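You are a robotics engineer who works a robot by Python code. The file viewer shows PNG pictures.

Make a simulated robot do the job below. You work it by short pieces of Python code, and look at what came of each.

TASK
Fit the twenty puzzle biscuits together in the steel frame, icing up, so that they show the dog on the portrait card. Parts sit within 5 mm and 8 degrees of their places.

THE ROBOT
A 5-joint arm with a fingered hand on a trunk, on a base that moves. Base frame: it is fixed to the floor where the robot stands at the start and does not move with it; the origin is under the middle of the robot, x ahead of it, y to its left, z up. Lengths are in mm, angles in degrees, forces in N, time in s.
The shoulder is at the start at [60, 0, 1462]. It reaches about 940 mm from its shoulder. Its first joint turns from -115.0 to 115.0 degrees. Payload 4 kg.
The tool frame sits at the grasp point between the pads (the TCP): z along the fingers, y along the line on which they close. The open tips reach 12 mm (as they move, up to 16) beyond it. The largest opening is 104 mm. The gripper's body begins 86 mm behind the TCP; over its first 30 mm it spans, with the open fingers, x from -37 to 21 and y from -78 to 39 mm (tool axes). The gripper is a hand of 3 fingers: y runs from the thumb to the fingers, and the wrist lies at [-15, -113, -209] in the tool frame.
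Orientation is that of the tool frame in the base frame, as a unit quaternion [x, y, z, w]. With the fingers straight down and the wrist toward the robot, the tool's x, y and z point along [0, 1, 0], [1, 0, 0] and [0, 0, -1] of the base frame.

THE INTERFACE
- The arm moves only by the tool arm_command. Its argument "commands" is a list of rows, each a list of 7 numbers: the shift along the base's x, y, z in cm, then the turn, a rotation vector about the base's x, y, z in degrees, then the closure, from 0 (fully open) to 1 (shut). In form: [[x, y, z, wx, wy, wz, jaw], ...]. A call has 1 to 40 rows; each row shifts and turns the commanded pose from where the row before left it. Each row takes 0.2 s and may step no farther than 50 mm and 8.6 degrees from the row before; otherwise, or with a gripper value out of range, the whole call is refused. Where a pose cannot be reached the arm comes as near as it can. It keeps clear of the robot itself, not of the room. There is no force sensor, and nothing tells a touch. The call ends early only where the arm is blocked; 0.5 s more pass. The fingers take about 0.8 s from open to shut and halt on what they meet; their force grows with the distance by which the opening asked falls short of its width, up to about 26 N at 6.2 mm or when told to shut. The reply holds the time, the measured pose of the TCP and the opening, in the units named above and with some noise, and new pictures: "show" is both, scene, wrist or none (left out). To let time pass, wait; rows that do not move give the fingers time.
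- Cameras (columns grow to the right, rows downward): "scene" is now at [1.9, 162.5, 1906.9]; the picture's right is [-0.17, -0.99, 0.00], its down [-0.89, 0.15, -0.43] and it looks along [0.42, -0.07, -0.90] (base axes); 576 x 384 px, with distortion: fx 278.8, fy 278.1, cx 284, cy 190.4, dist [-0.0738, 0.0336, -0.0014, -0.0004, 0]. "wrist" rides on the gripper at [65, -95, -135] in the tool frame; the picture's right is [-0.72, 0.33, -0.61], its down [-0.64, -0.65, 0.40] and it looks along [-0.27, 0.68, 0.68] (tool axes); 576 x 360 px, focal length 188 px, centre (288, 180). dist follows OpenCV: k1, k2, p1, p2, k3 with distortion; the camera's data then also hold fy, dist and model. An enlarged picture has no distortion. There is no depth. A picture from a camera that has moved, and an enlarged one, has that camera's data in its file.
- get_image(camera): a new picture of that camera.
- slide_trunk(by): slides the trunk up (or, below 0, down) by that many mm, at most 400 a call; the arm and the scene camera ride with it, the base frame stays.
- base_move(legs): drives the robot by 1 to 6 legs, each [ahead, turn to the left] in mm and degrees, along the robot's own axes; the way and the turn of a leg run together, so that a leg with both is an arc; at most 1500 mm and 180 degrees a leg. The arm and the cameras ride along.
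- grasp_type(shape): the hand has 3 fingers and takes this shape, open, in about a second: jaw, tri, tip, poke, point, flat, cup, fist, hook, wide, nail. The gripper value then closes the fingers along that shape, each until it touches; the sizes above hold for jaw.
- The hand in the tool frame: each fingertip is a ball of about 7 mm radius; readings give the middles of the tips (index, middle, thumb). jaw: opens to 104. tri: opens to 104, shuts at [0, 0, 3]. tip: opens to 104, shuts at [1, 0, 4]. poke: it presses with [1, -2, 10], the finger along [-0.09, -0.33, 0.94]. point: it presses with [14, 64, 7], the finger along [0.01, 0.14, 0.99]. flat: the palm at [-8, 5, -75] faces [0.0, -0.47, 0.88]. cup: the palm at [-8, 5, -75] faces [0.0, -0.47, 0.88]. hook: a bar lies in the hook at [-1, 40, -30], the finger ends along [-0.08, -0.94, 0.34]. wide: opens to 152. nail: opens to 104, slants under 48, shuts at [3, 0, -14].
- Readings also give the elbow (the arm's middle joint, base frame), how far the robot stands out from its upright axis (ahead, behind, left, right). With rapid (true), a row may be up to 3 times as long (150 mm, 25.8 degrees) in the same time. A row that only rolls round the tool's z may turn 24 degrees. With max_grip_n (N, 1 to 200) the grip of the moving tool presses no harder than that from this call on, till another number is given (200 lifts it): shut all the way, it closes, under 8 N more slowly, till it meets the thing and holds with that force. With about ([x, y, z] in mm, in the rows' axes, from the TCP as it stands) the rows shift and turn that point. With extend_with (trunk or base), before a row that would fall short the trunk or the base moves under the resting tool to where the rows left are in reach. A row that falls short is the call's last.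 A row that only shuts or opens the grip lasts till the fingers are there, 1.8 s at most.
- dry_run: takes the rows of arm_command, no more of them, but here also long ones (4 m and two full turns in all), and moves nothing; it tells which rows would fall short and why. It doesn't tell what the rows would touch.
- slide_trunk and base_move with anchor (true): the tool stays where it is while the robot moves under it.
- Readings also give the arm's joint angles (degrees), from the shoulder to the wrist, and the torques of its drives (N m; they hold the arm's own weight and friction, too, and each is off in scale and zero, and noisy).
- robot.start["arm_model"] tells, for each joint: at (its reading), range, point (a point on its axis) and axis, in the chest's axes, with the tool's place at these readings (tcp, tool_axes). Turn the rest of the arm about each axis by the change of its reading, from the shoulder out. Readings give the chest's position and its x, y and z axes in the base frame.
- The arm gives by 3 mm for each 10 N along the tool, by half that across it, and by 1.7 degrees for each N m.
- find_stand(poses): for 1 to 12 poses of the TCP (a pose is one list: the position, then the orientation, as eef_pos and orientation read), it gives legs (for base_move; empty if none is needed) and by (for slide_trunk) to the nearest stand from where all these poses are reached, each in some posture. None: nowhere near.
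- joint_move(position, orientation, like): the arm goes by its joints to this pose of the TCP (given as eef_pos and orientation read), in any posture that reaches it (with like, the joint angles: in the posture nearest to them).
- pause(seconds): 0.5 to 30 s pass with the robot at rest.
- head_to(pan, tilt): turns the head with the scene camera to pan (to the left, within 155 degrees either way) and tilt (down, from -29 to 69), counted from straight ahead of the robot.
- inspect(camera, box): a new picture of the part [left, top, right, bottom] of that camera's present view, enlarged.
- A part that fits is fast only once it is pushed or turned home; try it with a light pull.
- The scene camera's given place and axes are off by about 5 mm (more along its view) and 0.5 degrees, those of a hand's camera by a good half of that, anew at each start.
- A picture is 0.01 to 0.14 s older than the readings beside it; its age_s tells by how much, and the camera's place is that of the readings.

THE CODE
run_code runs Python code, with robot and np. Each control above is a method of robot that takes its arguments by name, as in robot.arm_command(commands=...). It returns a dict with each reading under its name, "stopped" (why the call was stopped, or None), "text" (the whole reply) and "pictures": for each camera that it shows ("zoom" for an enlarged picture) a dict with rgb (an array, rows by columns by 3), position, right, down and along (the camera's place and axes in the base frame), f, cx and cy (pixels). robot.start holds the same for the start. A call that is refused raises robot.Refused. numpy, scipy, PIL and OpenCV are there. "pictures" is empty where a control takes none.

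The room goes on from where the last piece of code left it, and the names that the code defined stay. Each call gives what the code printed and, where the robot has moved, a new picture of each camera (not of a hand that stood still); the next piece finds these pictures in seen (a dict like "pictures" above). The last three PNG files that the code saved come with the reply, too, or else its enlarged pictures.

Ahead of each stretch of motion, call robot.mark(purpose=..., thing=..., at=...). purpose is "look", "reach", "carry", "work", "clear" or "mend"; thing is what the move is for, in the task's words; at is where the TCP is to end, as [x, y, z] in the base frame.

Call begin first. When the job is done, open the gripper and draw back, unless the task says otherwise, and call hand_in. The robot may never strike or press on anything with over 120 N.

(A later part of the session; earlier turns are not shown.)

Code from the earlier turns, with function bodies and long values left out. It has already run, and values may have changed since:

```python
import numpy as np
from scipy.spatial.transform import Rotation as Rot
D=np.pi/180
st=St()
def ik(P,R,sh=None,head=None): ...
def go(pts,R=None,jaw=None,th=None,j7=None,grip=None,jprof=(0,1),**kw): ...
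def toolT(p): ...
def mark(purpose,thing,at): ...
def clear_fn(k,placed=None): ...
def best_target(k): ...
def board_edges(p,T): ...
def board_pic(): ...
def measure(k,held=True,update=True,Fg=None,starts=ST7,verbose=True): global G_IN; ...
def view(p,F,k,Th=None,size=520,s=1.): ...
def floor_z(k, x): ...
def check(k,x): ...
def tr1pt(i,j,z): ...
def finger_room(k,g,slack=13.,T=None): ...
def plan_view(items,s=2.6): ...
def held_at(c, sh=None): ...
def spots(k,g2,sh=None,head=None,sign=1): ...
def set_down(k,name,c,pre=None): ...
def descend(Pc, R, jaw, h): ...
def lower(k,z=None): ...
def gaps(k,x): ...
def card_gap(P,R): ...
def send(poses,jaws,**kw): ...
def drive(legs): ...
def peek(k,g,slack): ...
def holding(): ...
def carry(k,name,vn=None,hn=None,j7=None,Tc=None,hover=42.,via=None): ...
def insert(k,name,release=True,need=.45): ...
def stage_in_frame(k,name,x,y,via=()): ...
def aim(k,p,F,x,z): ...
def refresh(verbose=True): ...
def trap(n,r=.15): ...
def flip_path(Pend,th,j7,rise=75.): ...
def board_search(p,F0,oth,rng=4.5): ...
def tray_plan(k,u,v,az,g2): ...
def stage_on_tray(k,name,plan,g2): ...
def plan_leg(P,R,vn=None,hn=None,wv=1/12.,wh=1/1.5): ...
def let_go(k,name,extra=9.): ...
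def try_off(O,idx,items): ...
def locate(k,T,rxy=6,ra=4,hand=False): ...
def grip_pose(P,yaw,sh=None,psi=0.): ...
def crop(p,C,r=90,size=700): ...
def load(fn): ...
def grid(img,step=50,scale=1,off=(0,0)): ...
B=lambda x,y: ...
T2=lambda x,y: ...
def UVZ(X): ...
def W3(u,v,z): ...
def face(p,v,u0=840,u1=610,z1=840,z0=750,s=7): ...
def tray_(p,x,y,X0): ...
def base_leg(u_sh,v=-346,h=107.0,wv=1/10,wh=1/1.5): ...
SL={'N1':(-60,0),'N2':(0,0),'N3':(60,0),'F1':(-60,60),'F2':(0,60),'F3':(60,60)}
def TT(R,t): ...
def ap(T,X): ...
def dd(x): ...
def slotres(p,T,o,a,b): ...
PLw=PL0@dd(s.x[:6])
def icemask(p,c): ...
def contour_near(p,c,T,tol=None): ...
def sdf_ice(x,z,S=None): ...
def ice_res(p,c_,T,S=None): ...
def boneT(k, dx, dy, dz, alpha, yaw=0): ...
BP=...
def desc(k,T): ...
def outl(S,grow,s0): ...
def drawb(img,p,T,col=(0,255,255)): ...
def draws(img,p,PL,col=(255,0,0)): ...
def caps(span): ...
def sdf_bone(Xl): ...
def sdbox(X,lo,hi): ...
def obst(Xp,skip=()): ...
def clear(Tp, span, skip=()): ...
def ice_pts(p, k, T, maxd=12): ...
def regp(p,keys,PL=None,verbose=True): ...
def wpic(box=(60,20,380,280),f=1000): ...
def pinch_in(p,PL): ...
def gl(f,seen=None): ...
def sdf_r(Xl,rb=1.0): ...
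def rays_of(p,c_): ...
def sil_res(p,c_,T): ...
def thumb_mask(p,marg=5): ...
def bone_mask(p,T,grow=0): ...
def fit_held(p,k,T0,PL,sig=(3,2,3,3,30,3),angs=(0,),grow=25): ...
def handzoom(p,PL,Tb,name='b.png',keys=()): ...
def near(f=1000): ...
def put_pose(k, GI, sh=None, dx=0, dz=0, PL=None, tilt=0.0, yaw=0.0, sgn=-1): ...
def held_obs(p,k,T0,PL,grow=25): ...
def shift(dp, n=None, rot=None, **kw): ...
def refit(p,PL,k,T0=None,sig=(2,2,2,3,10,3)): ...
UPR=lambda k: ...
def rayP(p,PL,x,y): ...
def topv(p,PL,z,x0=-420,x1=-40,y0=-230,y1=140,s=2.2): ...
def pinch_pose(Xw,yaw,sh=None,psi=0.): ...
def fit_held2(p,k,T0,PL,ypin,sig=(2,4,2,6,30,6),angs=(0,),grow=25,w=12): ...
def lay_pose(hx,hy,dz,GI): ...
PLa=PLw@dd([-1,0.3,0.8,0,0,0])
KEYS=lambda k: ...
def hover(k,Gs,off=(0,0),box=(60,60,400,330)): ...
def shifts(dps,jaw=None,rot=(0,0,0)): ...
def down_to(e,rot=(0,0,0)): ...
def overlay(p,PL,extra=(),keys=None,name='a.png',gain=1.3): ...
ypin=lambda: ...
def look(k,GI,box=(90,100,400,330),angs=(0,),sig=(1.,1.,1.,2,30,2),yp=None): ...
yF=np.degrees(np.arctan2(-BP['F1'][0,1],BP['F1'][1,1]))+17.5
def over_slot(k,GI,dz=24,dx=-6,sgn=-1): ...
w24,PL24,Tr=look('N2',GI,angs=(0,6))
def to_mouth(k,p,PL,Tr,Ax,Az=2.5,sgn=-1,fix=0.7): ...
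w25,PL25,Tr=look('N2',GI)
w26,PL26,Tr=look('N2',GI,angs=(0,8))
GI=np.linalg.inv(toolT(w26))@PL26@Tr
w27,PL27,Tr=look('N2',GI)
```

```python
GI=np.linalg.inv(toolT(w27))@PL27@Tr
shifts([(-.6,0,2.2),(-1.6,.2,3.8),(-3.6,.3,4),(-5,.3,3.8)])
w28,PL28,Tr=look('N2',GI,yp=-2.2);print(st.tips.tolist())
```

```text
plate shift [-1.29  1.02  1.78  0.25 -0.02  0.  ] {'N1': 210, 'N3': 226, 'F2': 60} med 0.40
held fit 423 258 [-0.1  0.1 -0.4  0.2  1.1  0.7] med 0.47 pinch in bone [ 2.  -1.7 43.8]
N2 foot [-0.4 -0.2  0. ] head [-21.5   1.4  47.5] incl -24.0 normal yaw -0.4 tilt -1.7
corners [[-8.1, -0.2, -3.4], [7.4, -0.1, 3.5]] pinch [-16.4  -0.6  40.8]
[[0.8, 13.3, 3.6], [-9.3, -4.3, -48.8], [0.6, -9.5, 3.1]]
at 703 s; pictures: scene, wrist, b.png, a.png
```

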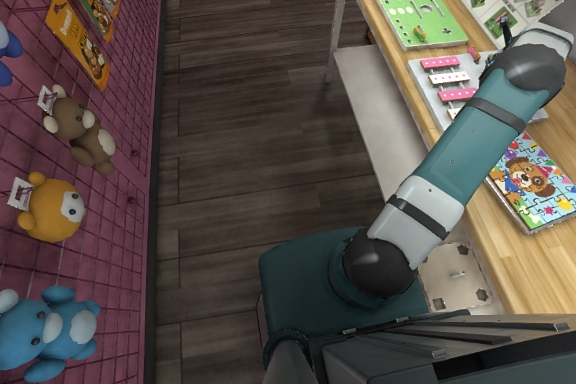

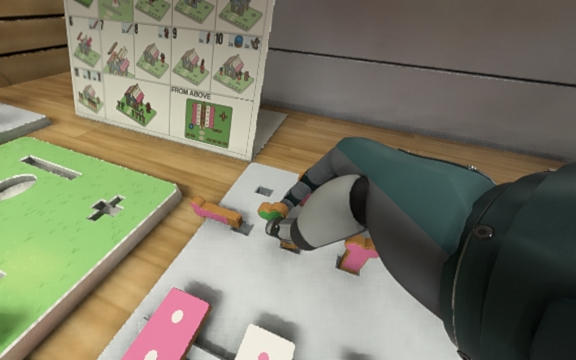

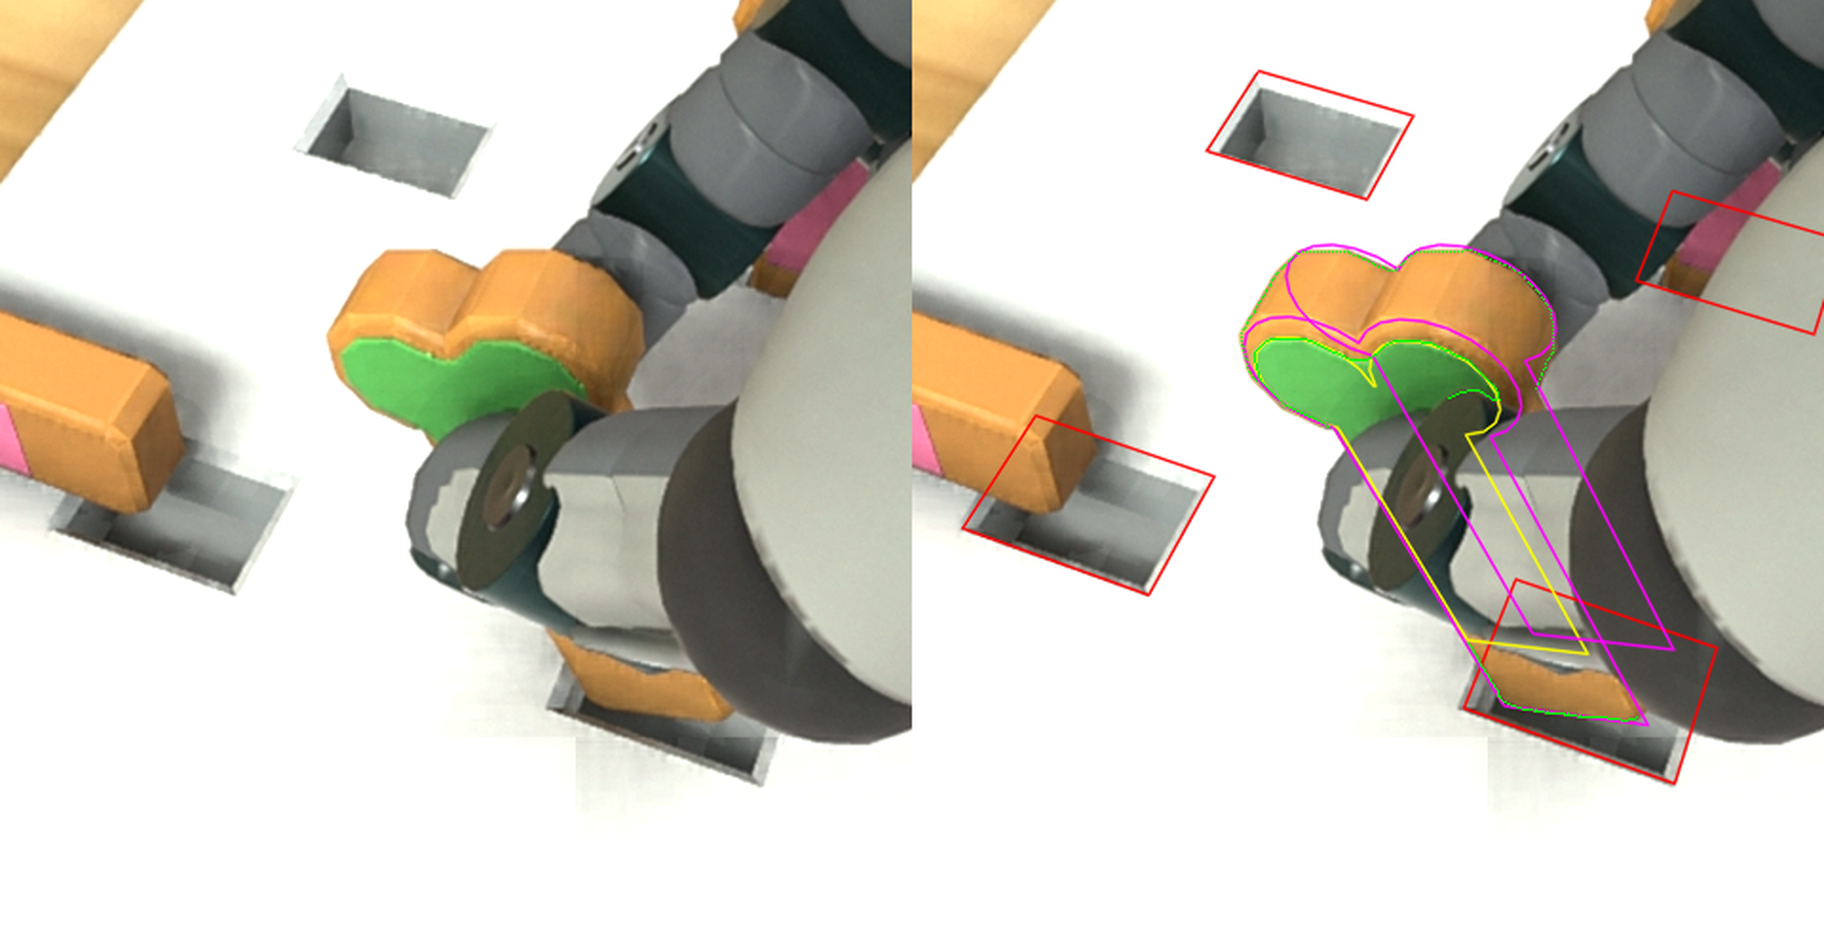

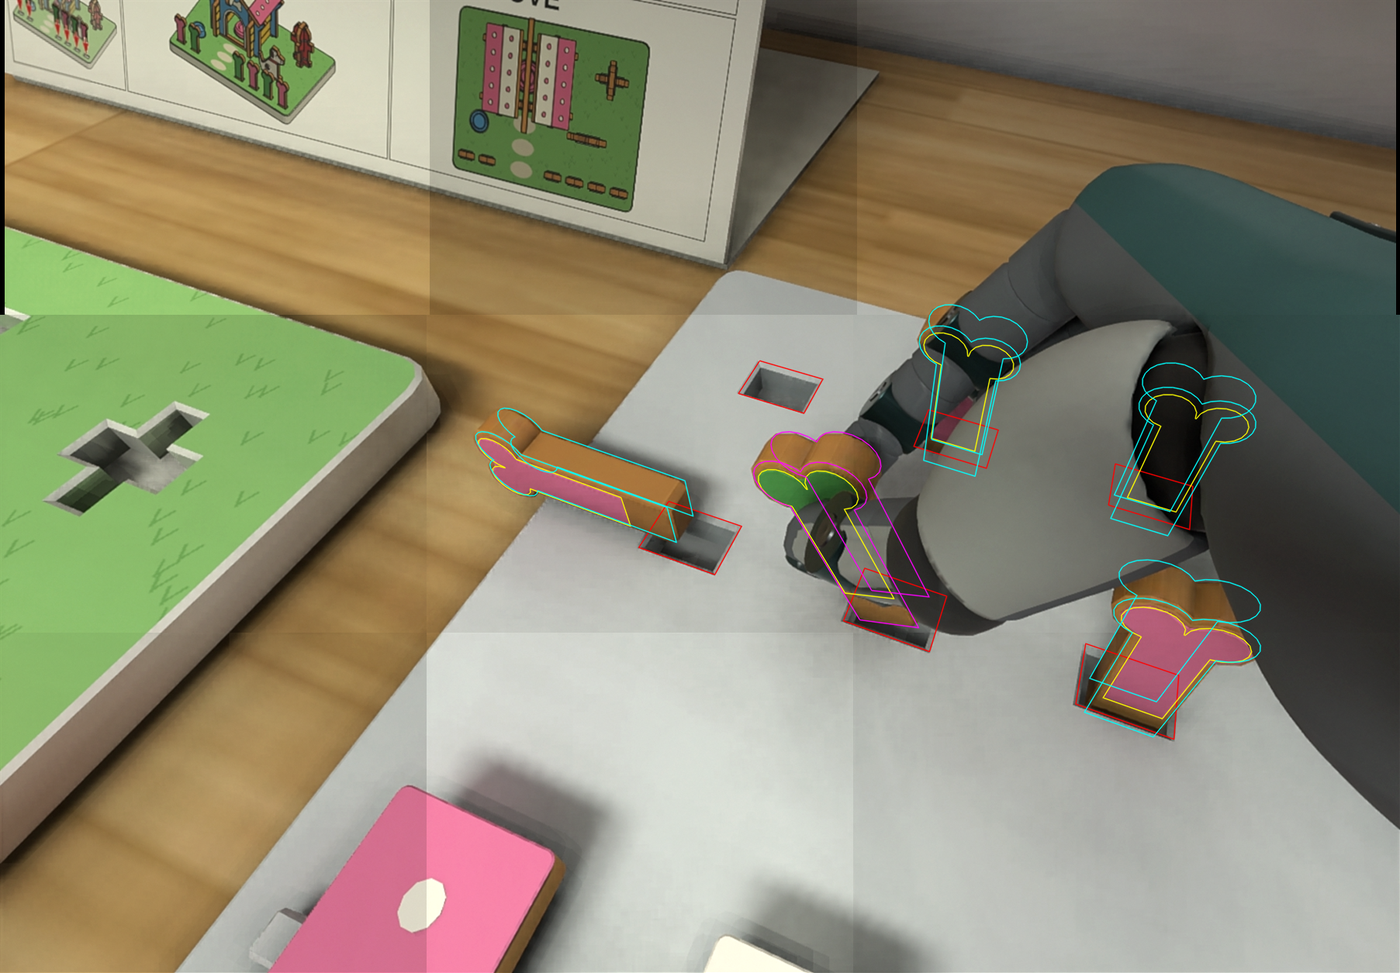

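```python
GI=np.linalg.inv(toolT(w28))@PL28@Tr
shifts([(0.2,0,-2.2),(0.8,-.1,-4.5),(1.8,-.2,-6.3),(2.6,-.2,-7)])
w29,PL29,Tr=look('N2',GI,yp=-2.0);print(st.tips.tolist())
```

```text
plate shift [-1.32 -0.07  0.38  0.19  0.05 -0.01] {'N1': 214, 'N3': 218, 'F2': 189} med 0.39
held fit 395 257 [-0.1  0.   0.1  1.   0.2  0.3] med 0.88 pinch in bone [ 2.1 -1.9 43.7]
N2 foot [ 1.2  0.1 -5.7] head [-19.9   0.7  41.9] incl -23.9 normal yaw 0.1 tilt -0.8
corners [[-6.6, -0.0, -9.1], [9.0, 0.1, -2.2]] pinch [-14.6  -1.3  35.1]
[[0.8, 13.3, 3.6], [-9.3, -4.3, -48.8], [0.6, -9.5, 3.1]]
at 704 s; pictures: scene, wrist, b.png, a.png
```

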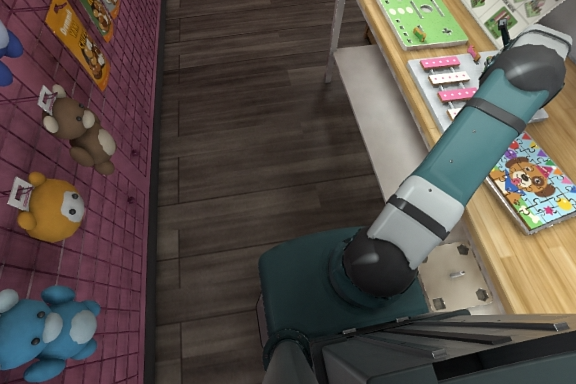

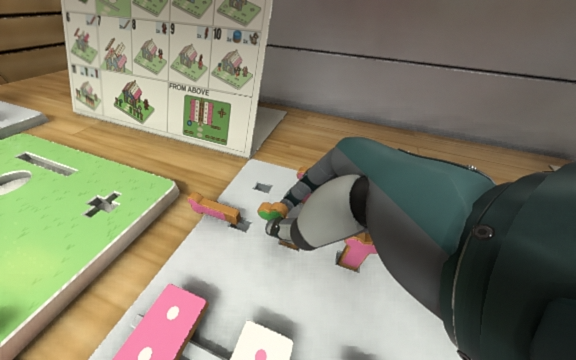

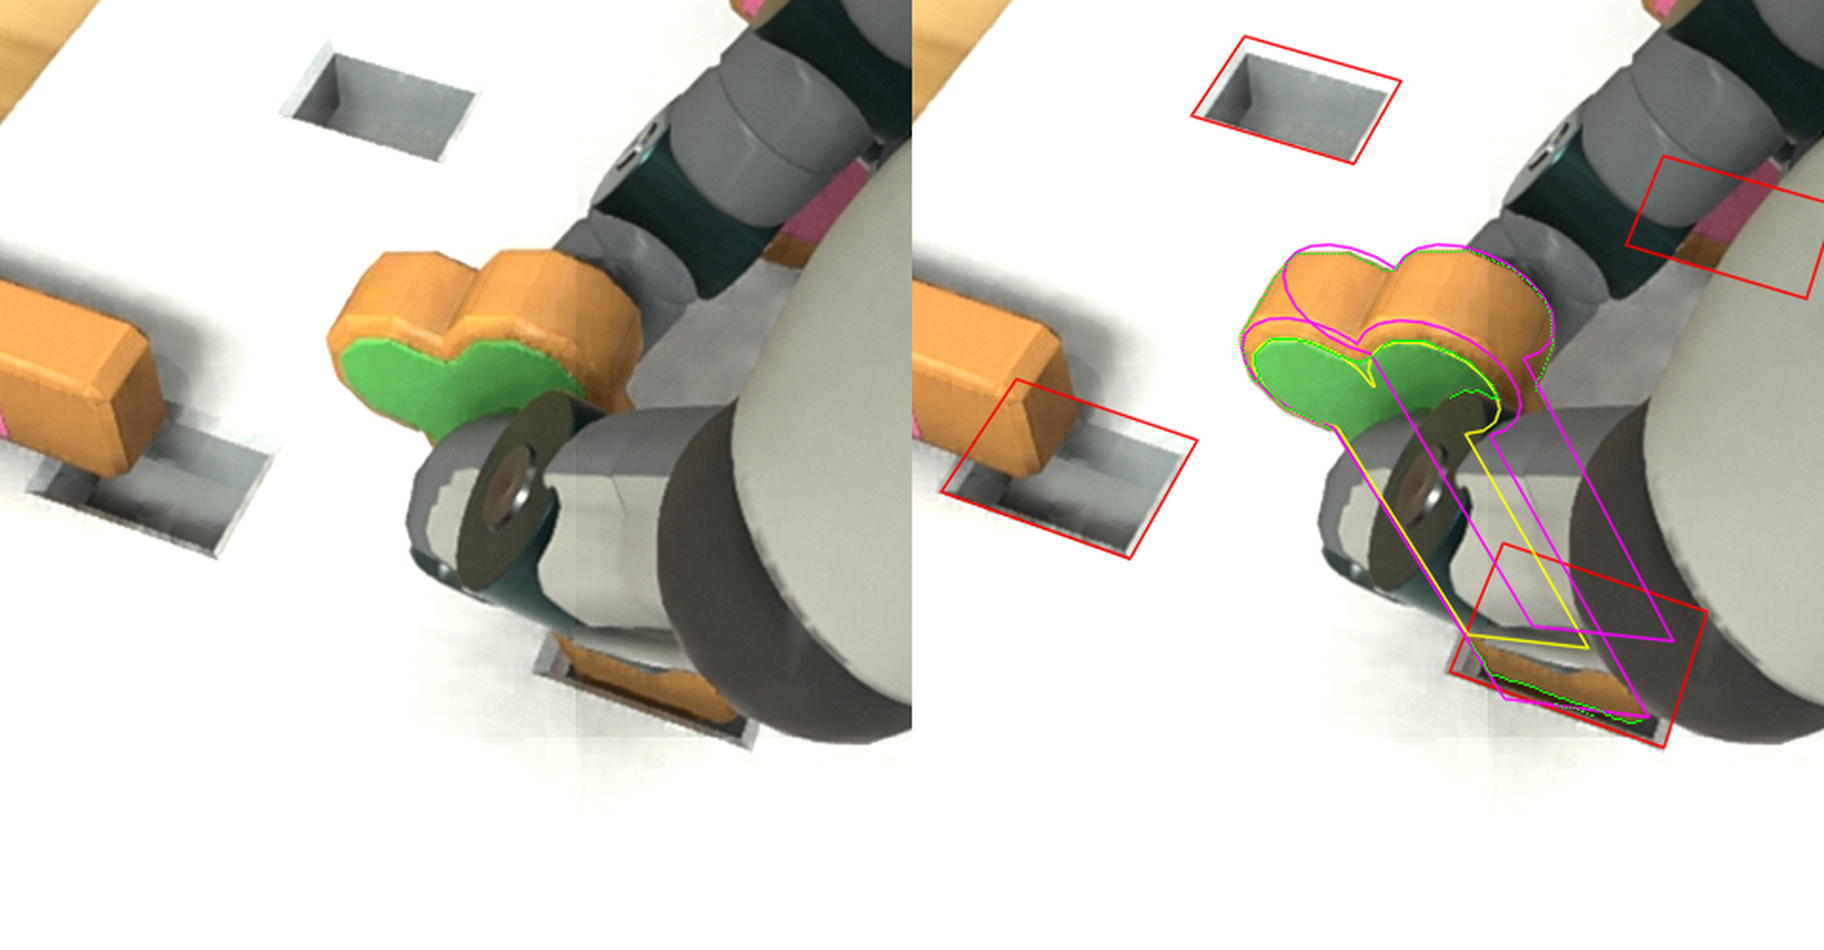

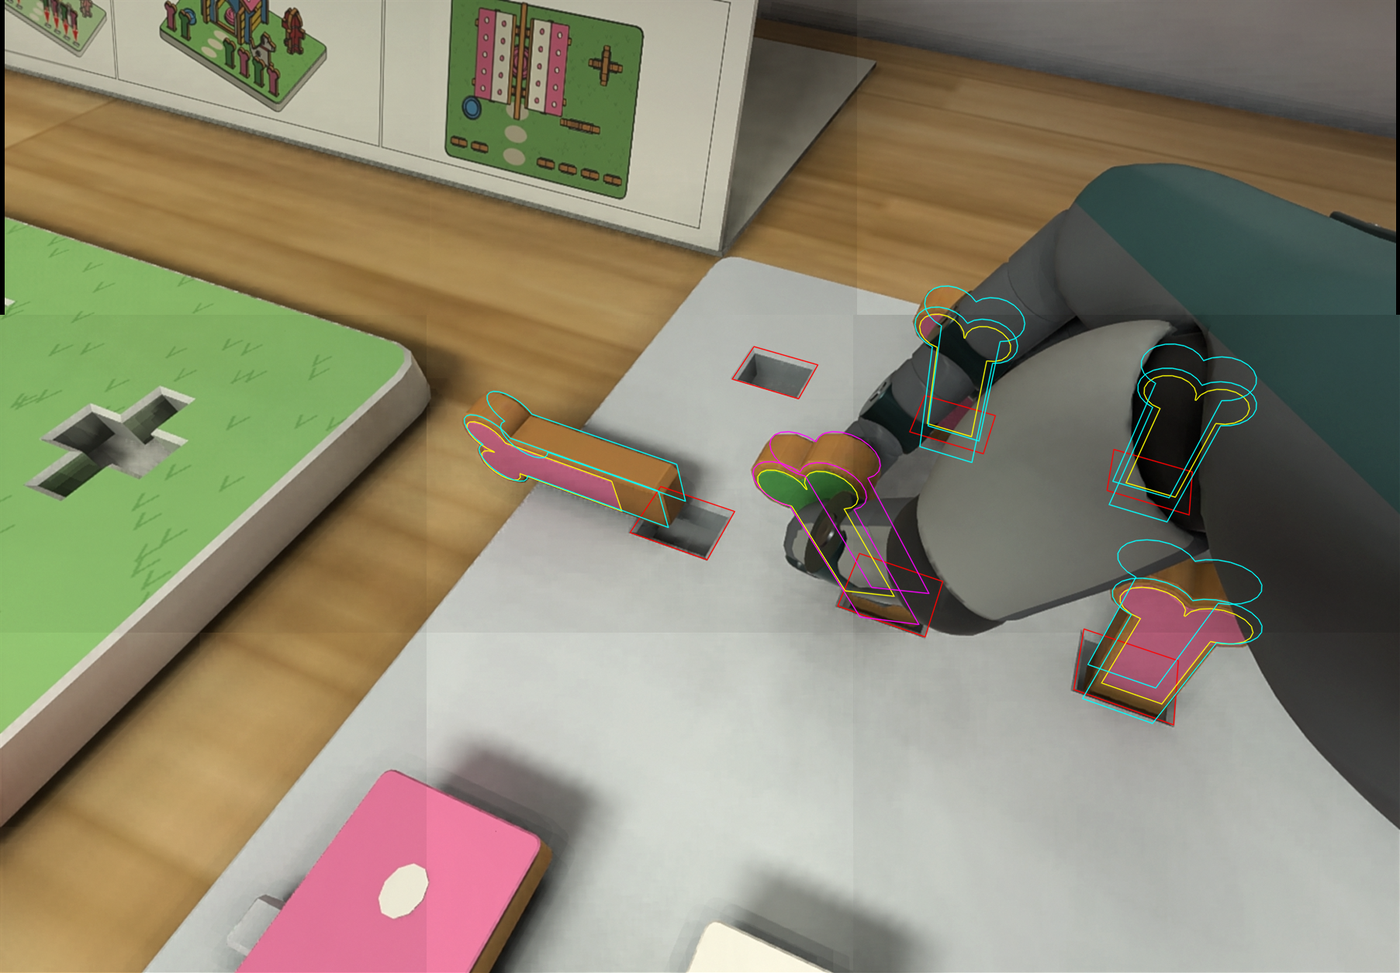

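```python
GI=np.linalg.inv(toolT(w29))@PL29@Tr
shifts([(0.6,0,-1),(2.5,0,-1.3),(5.5,-.1,-1),(8,-.2,-.9)])
w30,PL30,Tr=look('N2',GI,yp=-2.0,angs=(0,9));print(st.tips.tolist())
Tp=np.linalg.inv(PL30)@toolT(w30);Tp[:3,3]+=[9,0,-1];print(clear(Tp,42,('N2',)))
```

```text
plate shift [-1.77  0.96  1.45  0.45  0.27 -0.02] {'N1': 214, 'N3': 242, 'F2': 360} med 0.35
held fit 409 267 [ 0.4  0.2  1.3  2.6 11.1  0.4] med 1.14 pinch in bone [ 2.7 -2.3 42.9]
N2 foot [-0.3  1.  -8.1] head [-12.4  -0.3  42.5] incl -13.4 normal yaw 1.2 tilt 1.3
corners [[-8.6, 0.9, -10.1], [7.9, 1.2, -6.1]] pinch [-7.6 -2.3 34.2]
[[0.8, 13.3, 3.6], [-9.3, -4.3, -48.8], [0.6, -9.5, 3.1]]
{'N3': (10.3, 'mid'), 'F2': (16.2, 'idx'), 'F3': (23.8, 'mid'), 'plate': (24.9, 'idx')}
at 705 s; pictures: scene, wrist, b.png, a.png
```

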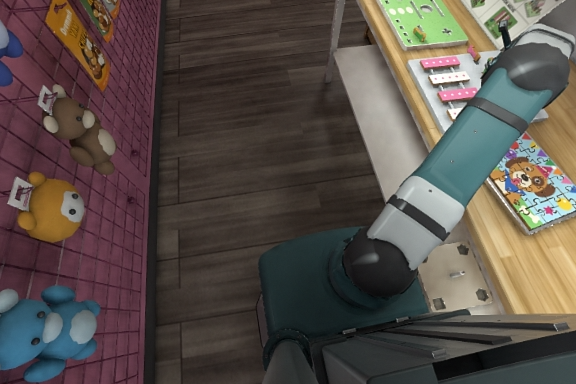

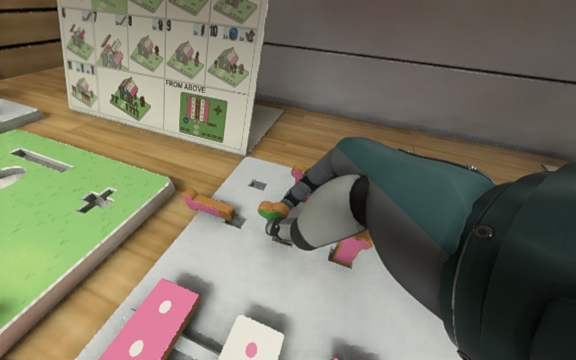

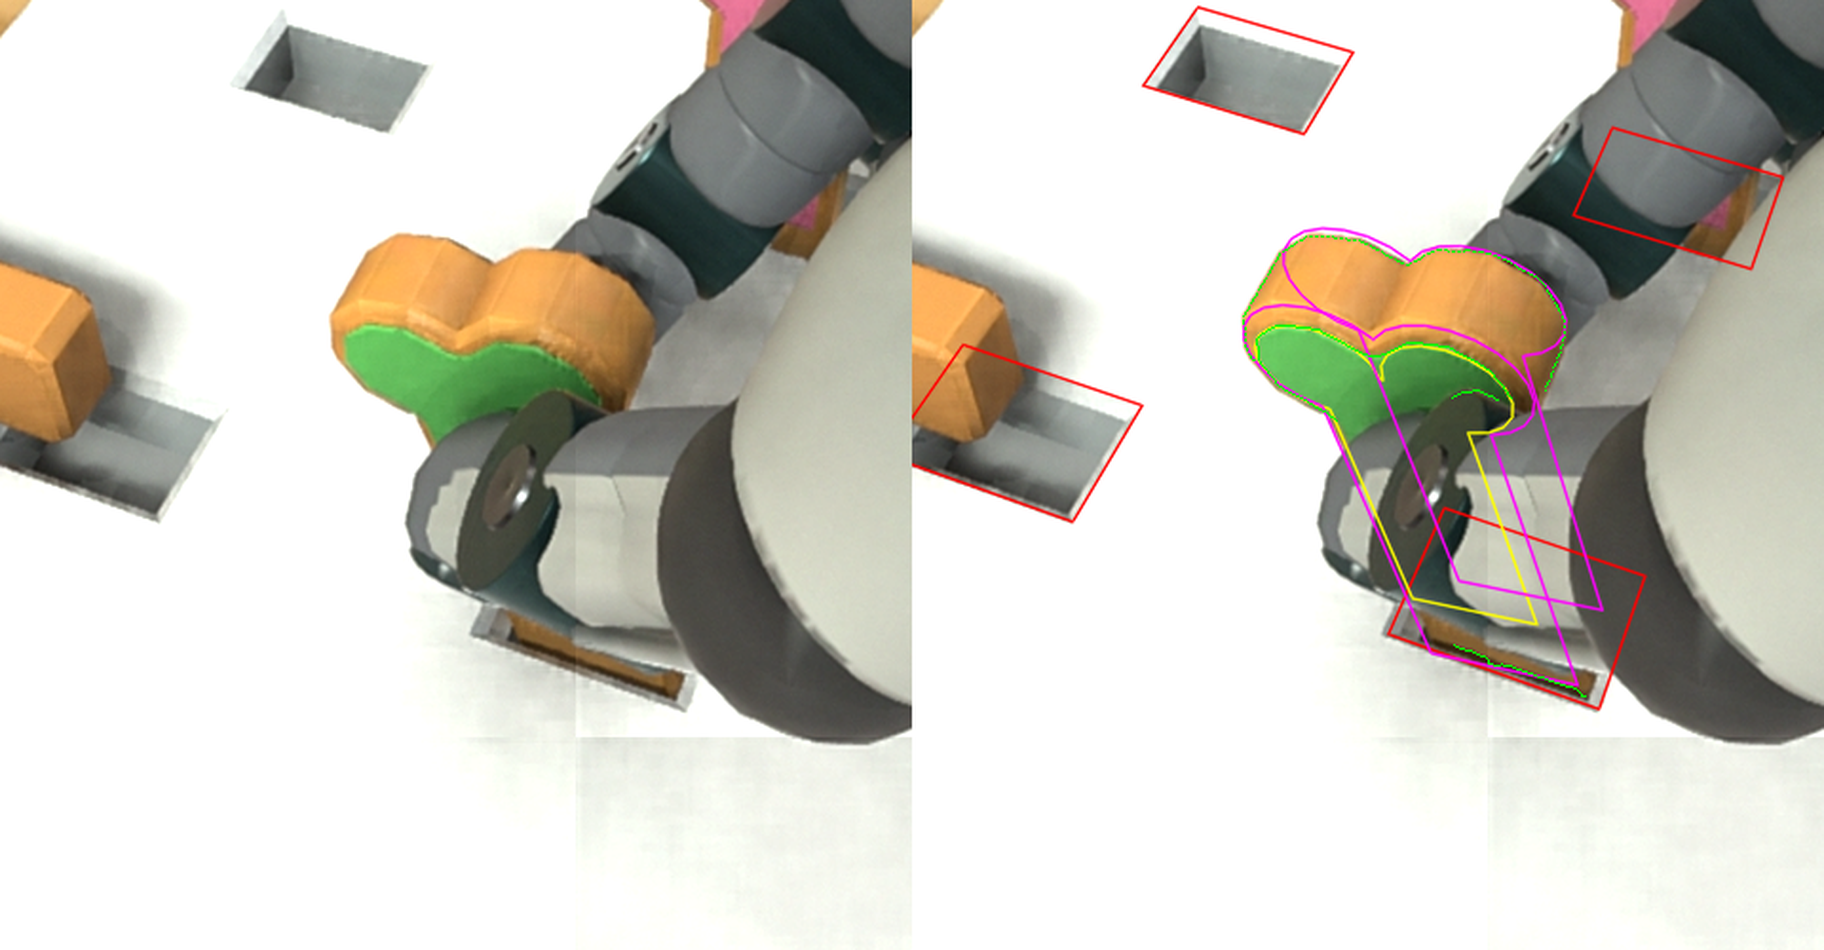

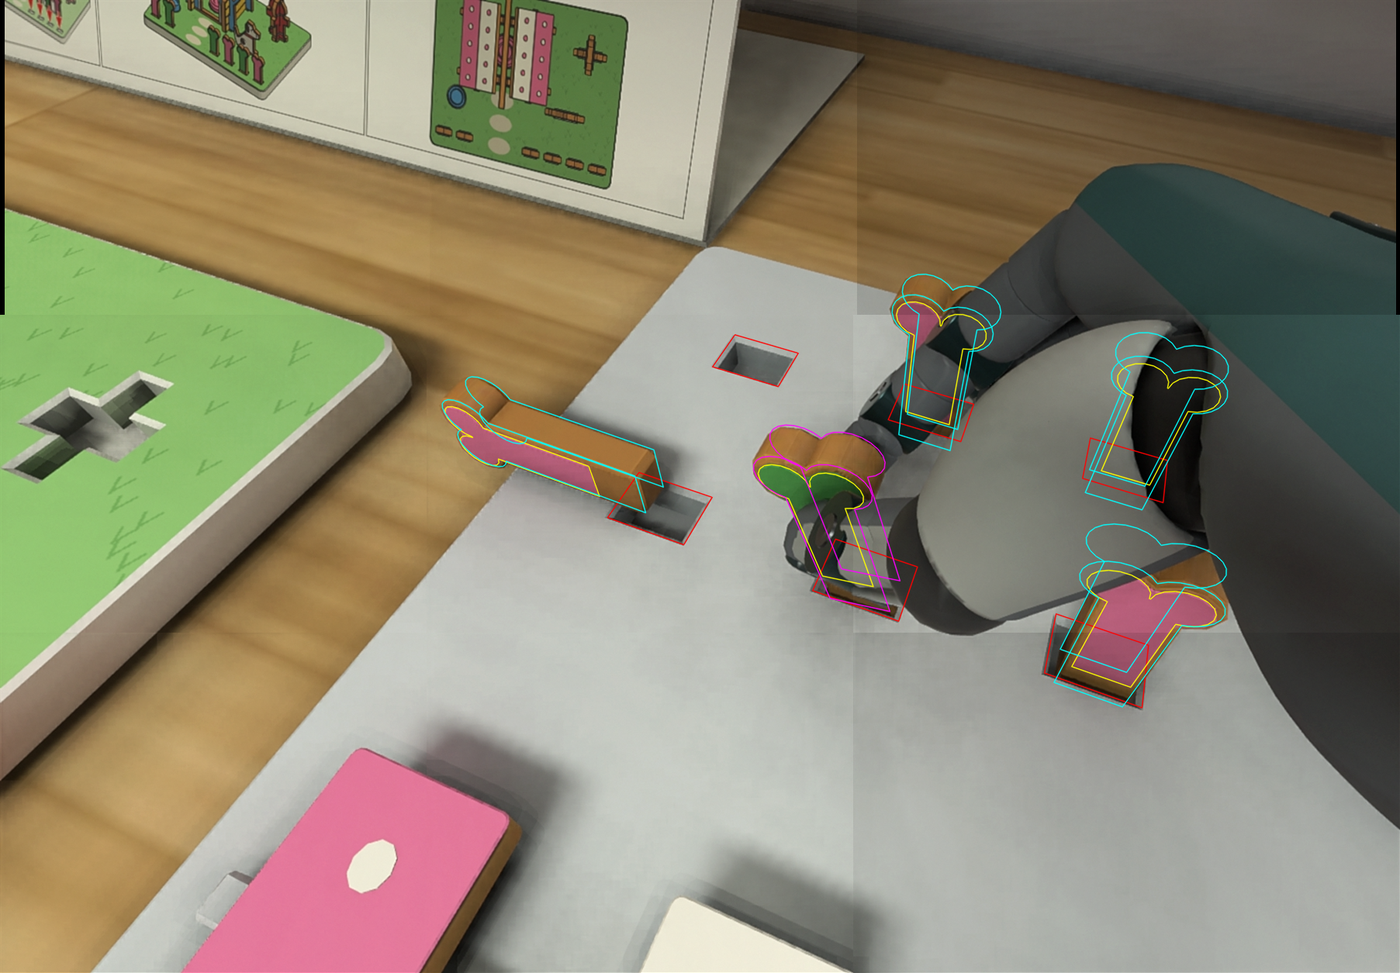

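```python
GI=np.linalg.inv(toolT(w30))@PL30@Tr
shifts([(3,0,-.1),(6.3,0,-.5),(8.6,0,-1),(9.7,0,-1.3)])
w31,PL31,Tr=look('N2',GI,yp=-2.0,angs=(7,13));print(st.tips.tolist())
Tp=np.linalg.inv(PL31)@toolT(w31);BP['N2']=UPR('N2');print(clear(Tp,42))
```

```text
plate shift [-1.31  1.54  1.    0.51  0.32  0.15] {'N1': 216, 'N3': 241, 'F2': 266} med 0.36
held fit 321 271 [ 1.3  0.2  1.6  0.1 12.6 -0.2] med 0.67 pinch in bone [ 2.8 -2.4 41.8]
N2 foot [-0.   2.  -8.9] head [-1.4  0.8 43.1] incl -1.5 normal yaw 0.9 tilt 1.3
corners [[-8.5, 1.9, -9.1], [8.5, 2.1, -8.6]] pinch [ 1.7 -1.3 32.9]
[[0.8, 13.3, 3.6], [-9.3, -4.3, -48.8], [0.6, -9.5, 3.1]]
{'N2': (7.2, 'idx'), 'N3': (10.3, 'mid'), 'F2': (15.4, 'idx'), 'F3': (23.0, 'mid'), 'plate': (24.5, 'idx')}
at 707 s; pictures: scene, wrist, b.png, a.png
```

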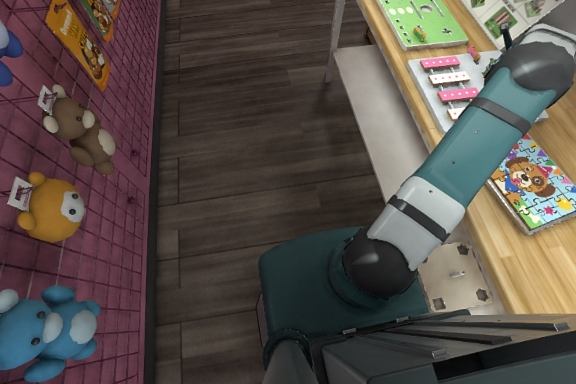

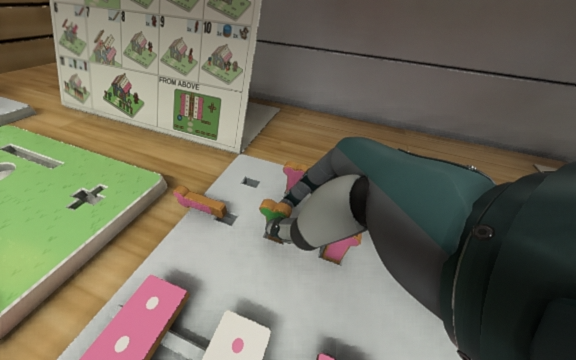

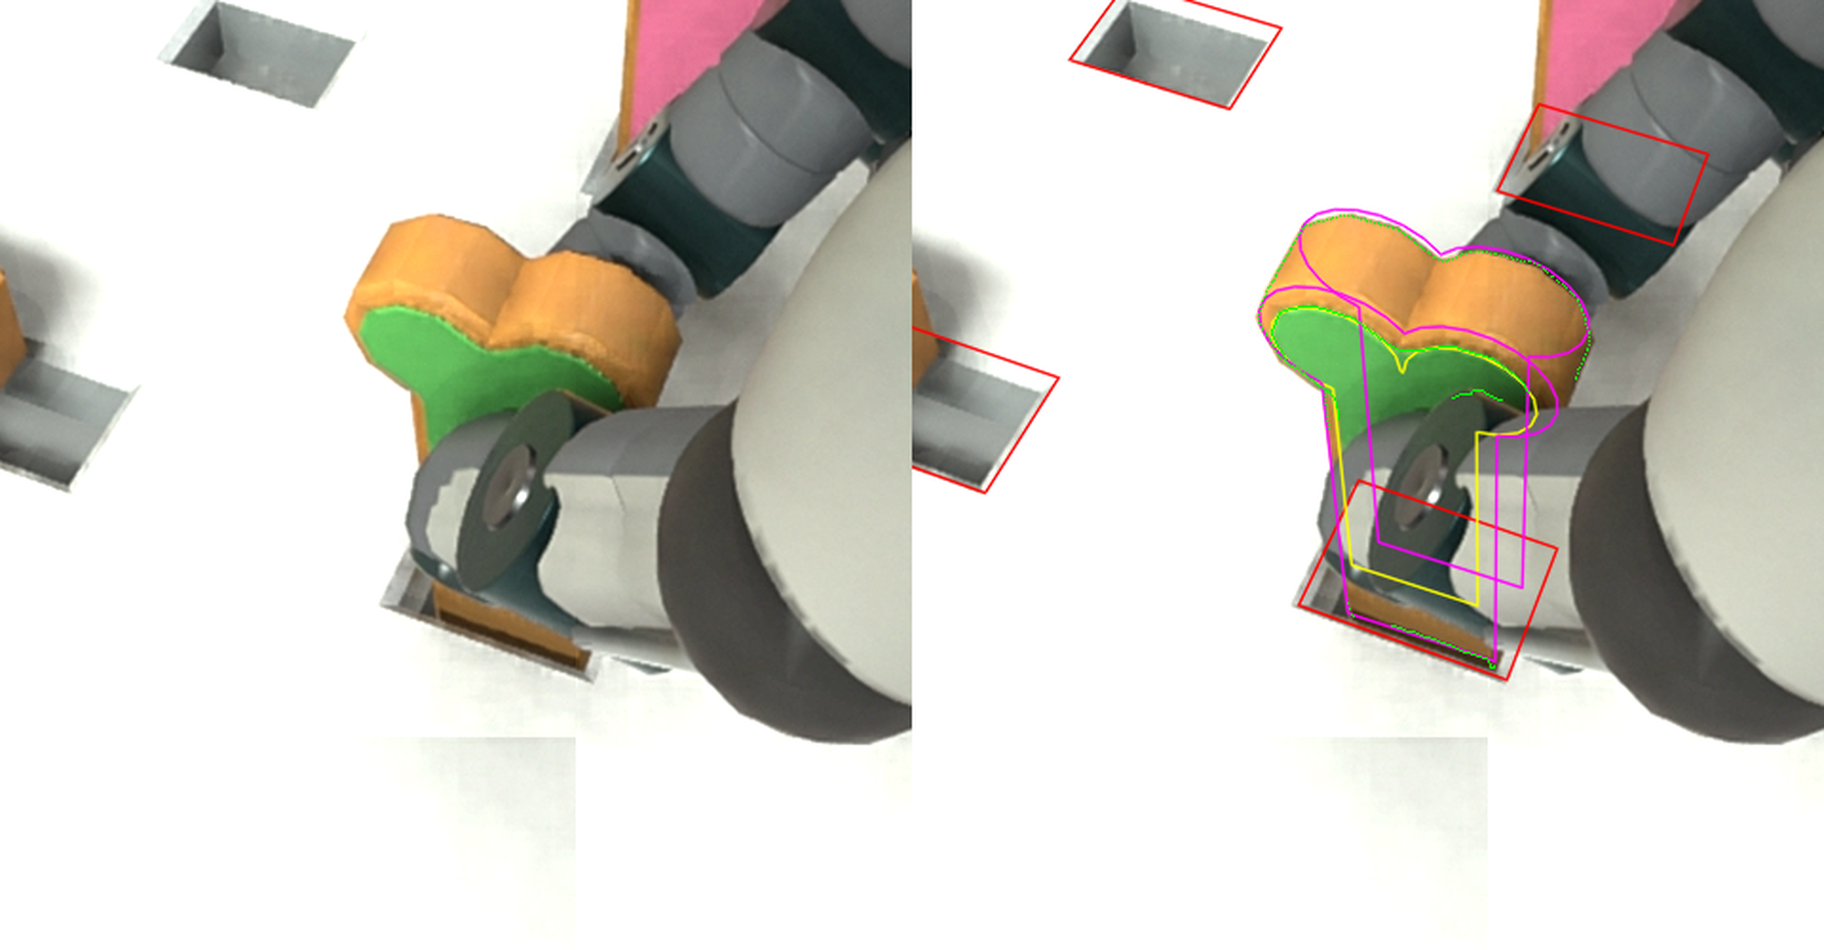

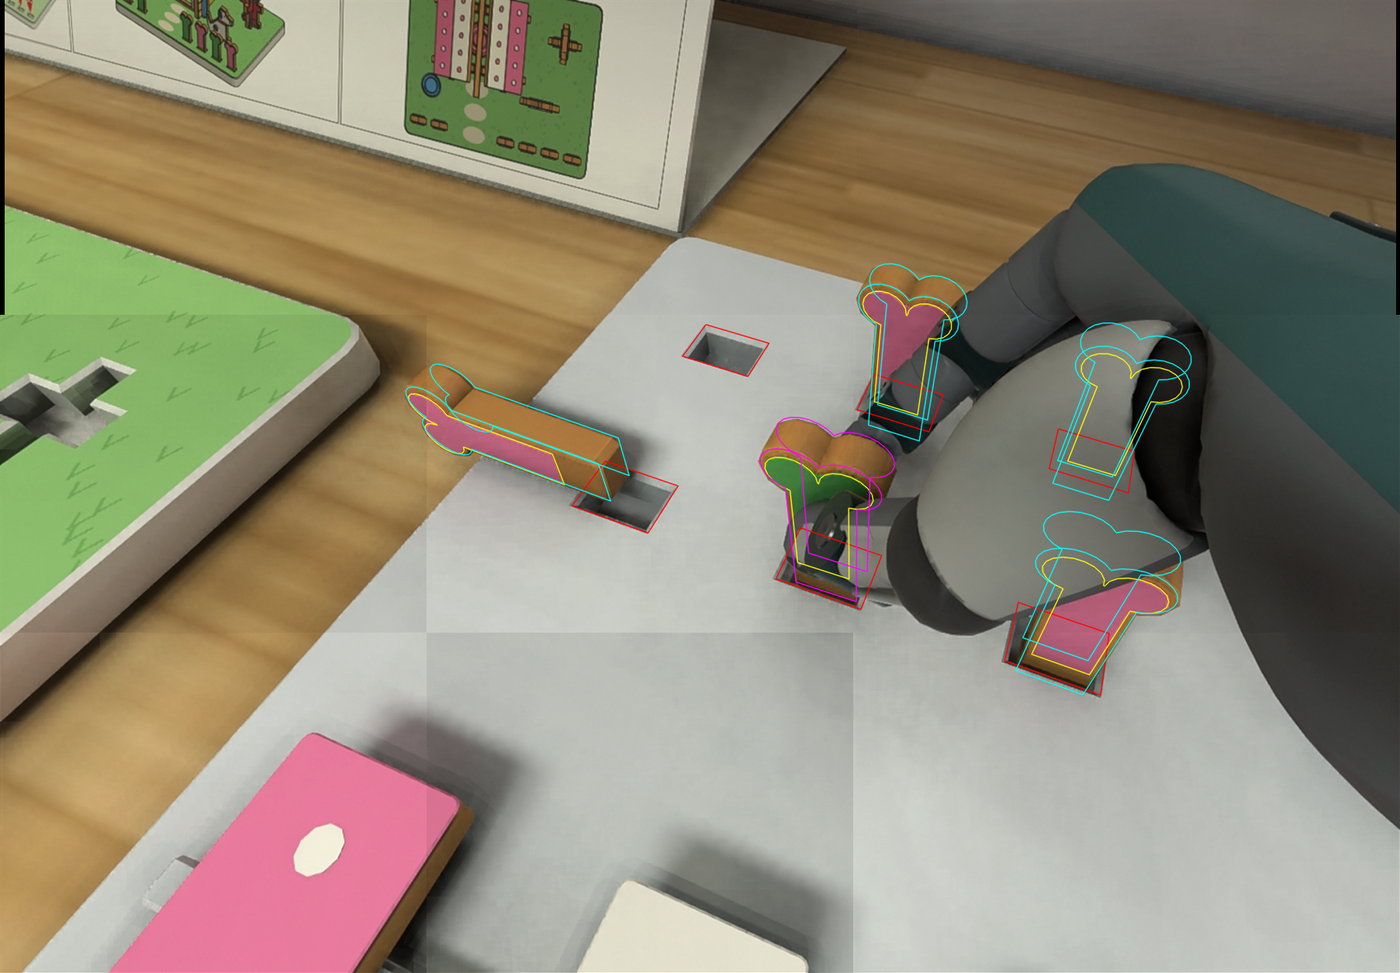

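```python
mark('clear','middle near bone biscuit',st.cp+[0,0,55])
r=send([(st.cp,st.cR)],[0.735]);print(st.tips.tolist())
assert st.tips[2][1]<-18 and st.tips[0][1]>17
shifts([(0,0,4),(0,0,14),(0,0,30),(-2,-3,48),(-5,-8,58)])
w32=wpic((90,100,400,330));PL32=regp(w32,['N1','N3','F2','F3']);overlay(w32,PL32,name='c.png',gain=1.1)
_send_card=send
GUARD=[None]
def send(poses,jaws,**kw):
    if GUARD[0] is not None:
        prev=(st.cp,st.cR);worst=(99,)
        for P_,R_ in poses:
            for Pq in ((P_+prev[0])/2,P_):
                for k_,v_ in clear(np.linalg.inv(PLw)@TT(R_,Pq),44).items():
                    if v_[0]<worst[0]: worst=(v_[0],v_[1],k_)
            prev=(P_,R_)
        print('least clearance',worst);assert worst[0]>GUARD[0]
    return _send_card(poses,jaws,**kw)
Gs=50.
P,R,ph=pinch_pose(ap(PLw@BP['F1'],[0,-1.5,Gs])[0],yF);print(ph,ik(P,R),clear(np.linalg.inv(PLw)@TT(R,P),42))
mark('mend','far-left bone biscuit',P)
GUARD[0]=6
go([W3(800,180,866),P+[0,0,62],P+[0,0,34]],R=R,vmax=32.)
GUARD[0]=None
w33=wpic((110,110,400,340));w33['_c']=[];handzoom(w33,PLa,PLa@BP['F1']);overlay(w33,PLa,gain=1.1)
```

```text
[[0.4, 21.3, 3.4], [-10.0, -4.4, -46.8], [0.0, -22.1, 2.9]]
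plate shift [-0.96  0.27  1.26  0.31  0.13  0.02] {'N1': 224, 'N3': 242, 'F2': 229} med 0.35
54.96995252976723 {'j1': np.float64(35.3), 'j2': np.float64(69.0), 'j4': np.float64(50.9), 'j6': np.float64(-2.6), 'j7': np.float64(67.1), 'd': 630, 'err': np.float64(-0.0)} {'F1': (7.1, 'idx'), 'planks': (18.4, 'body'), 'green': (3.0, 'idx')}
least clearance (17.4, 'idx', 'F1')
at 712 s; pictures: scene, wrist, c.png, b.png, a.png
```

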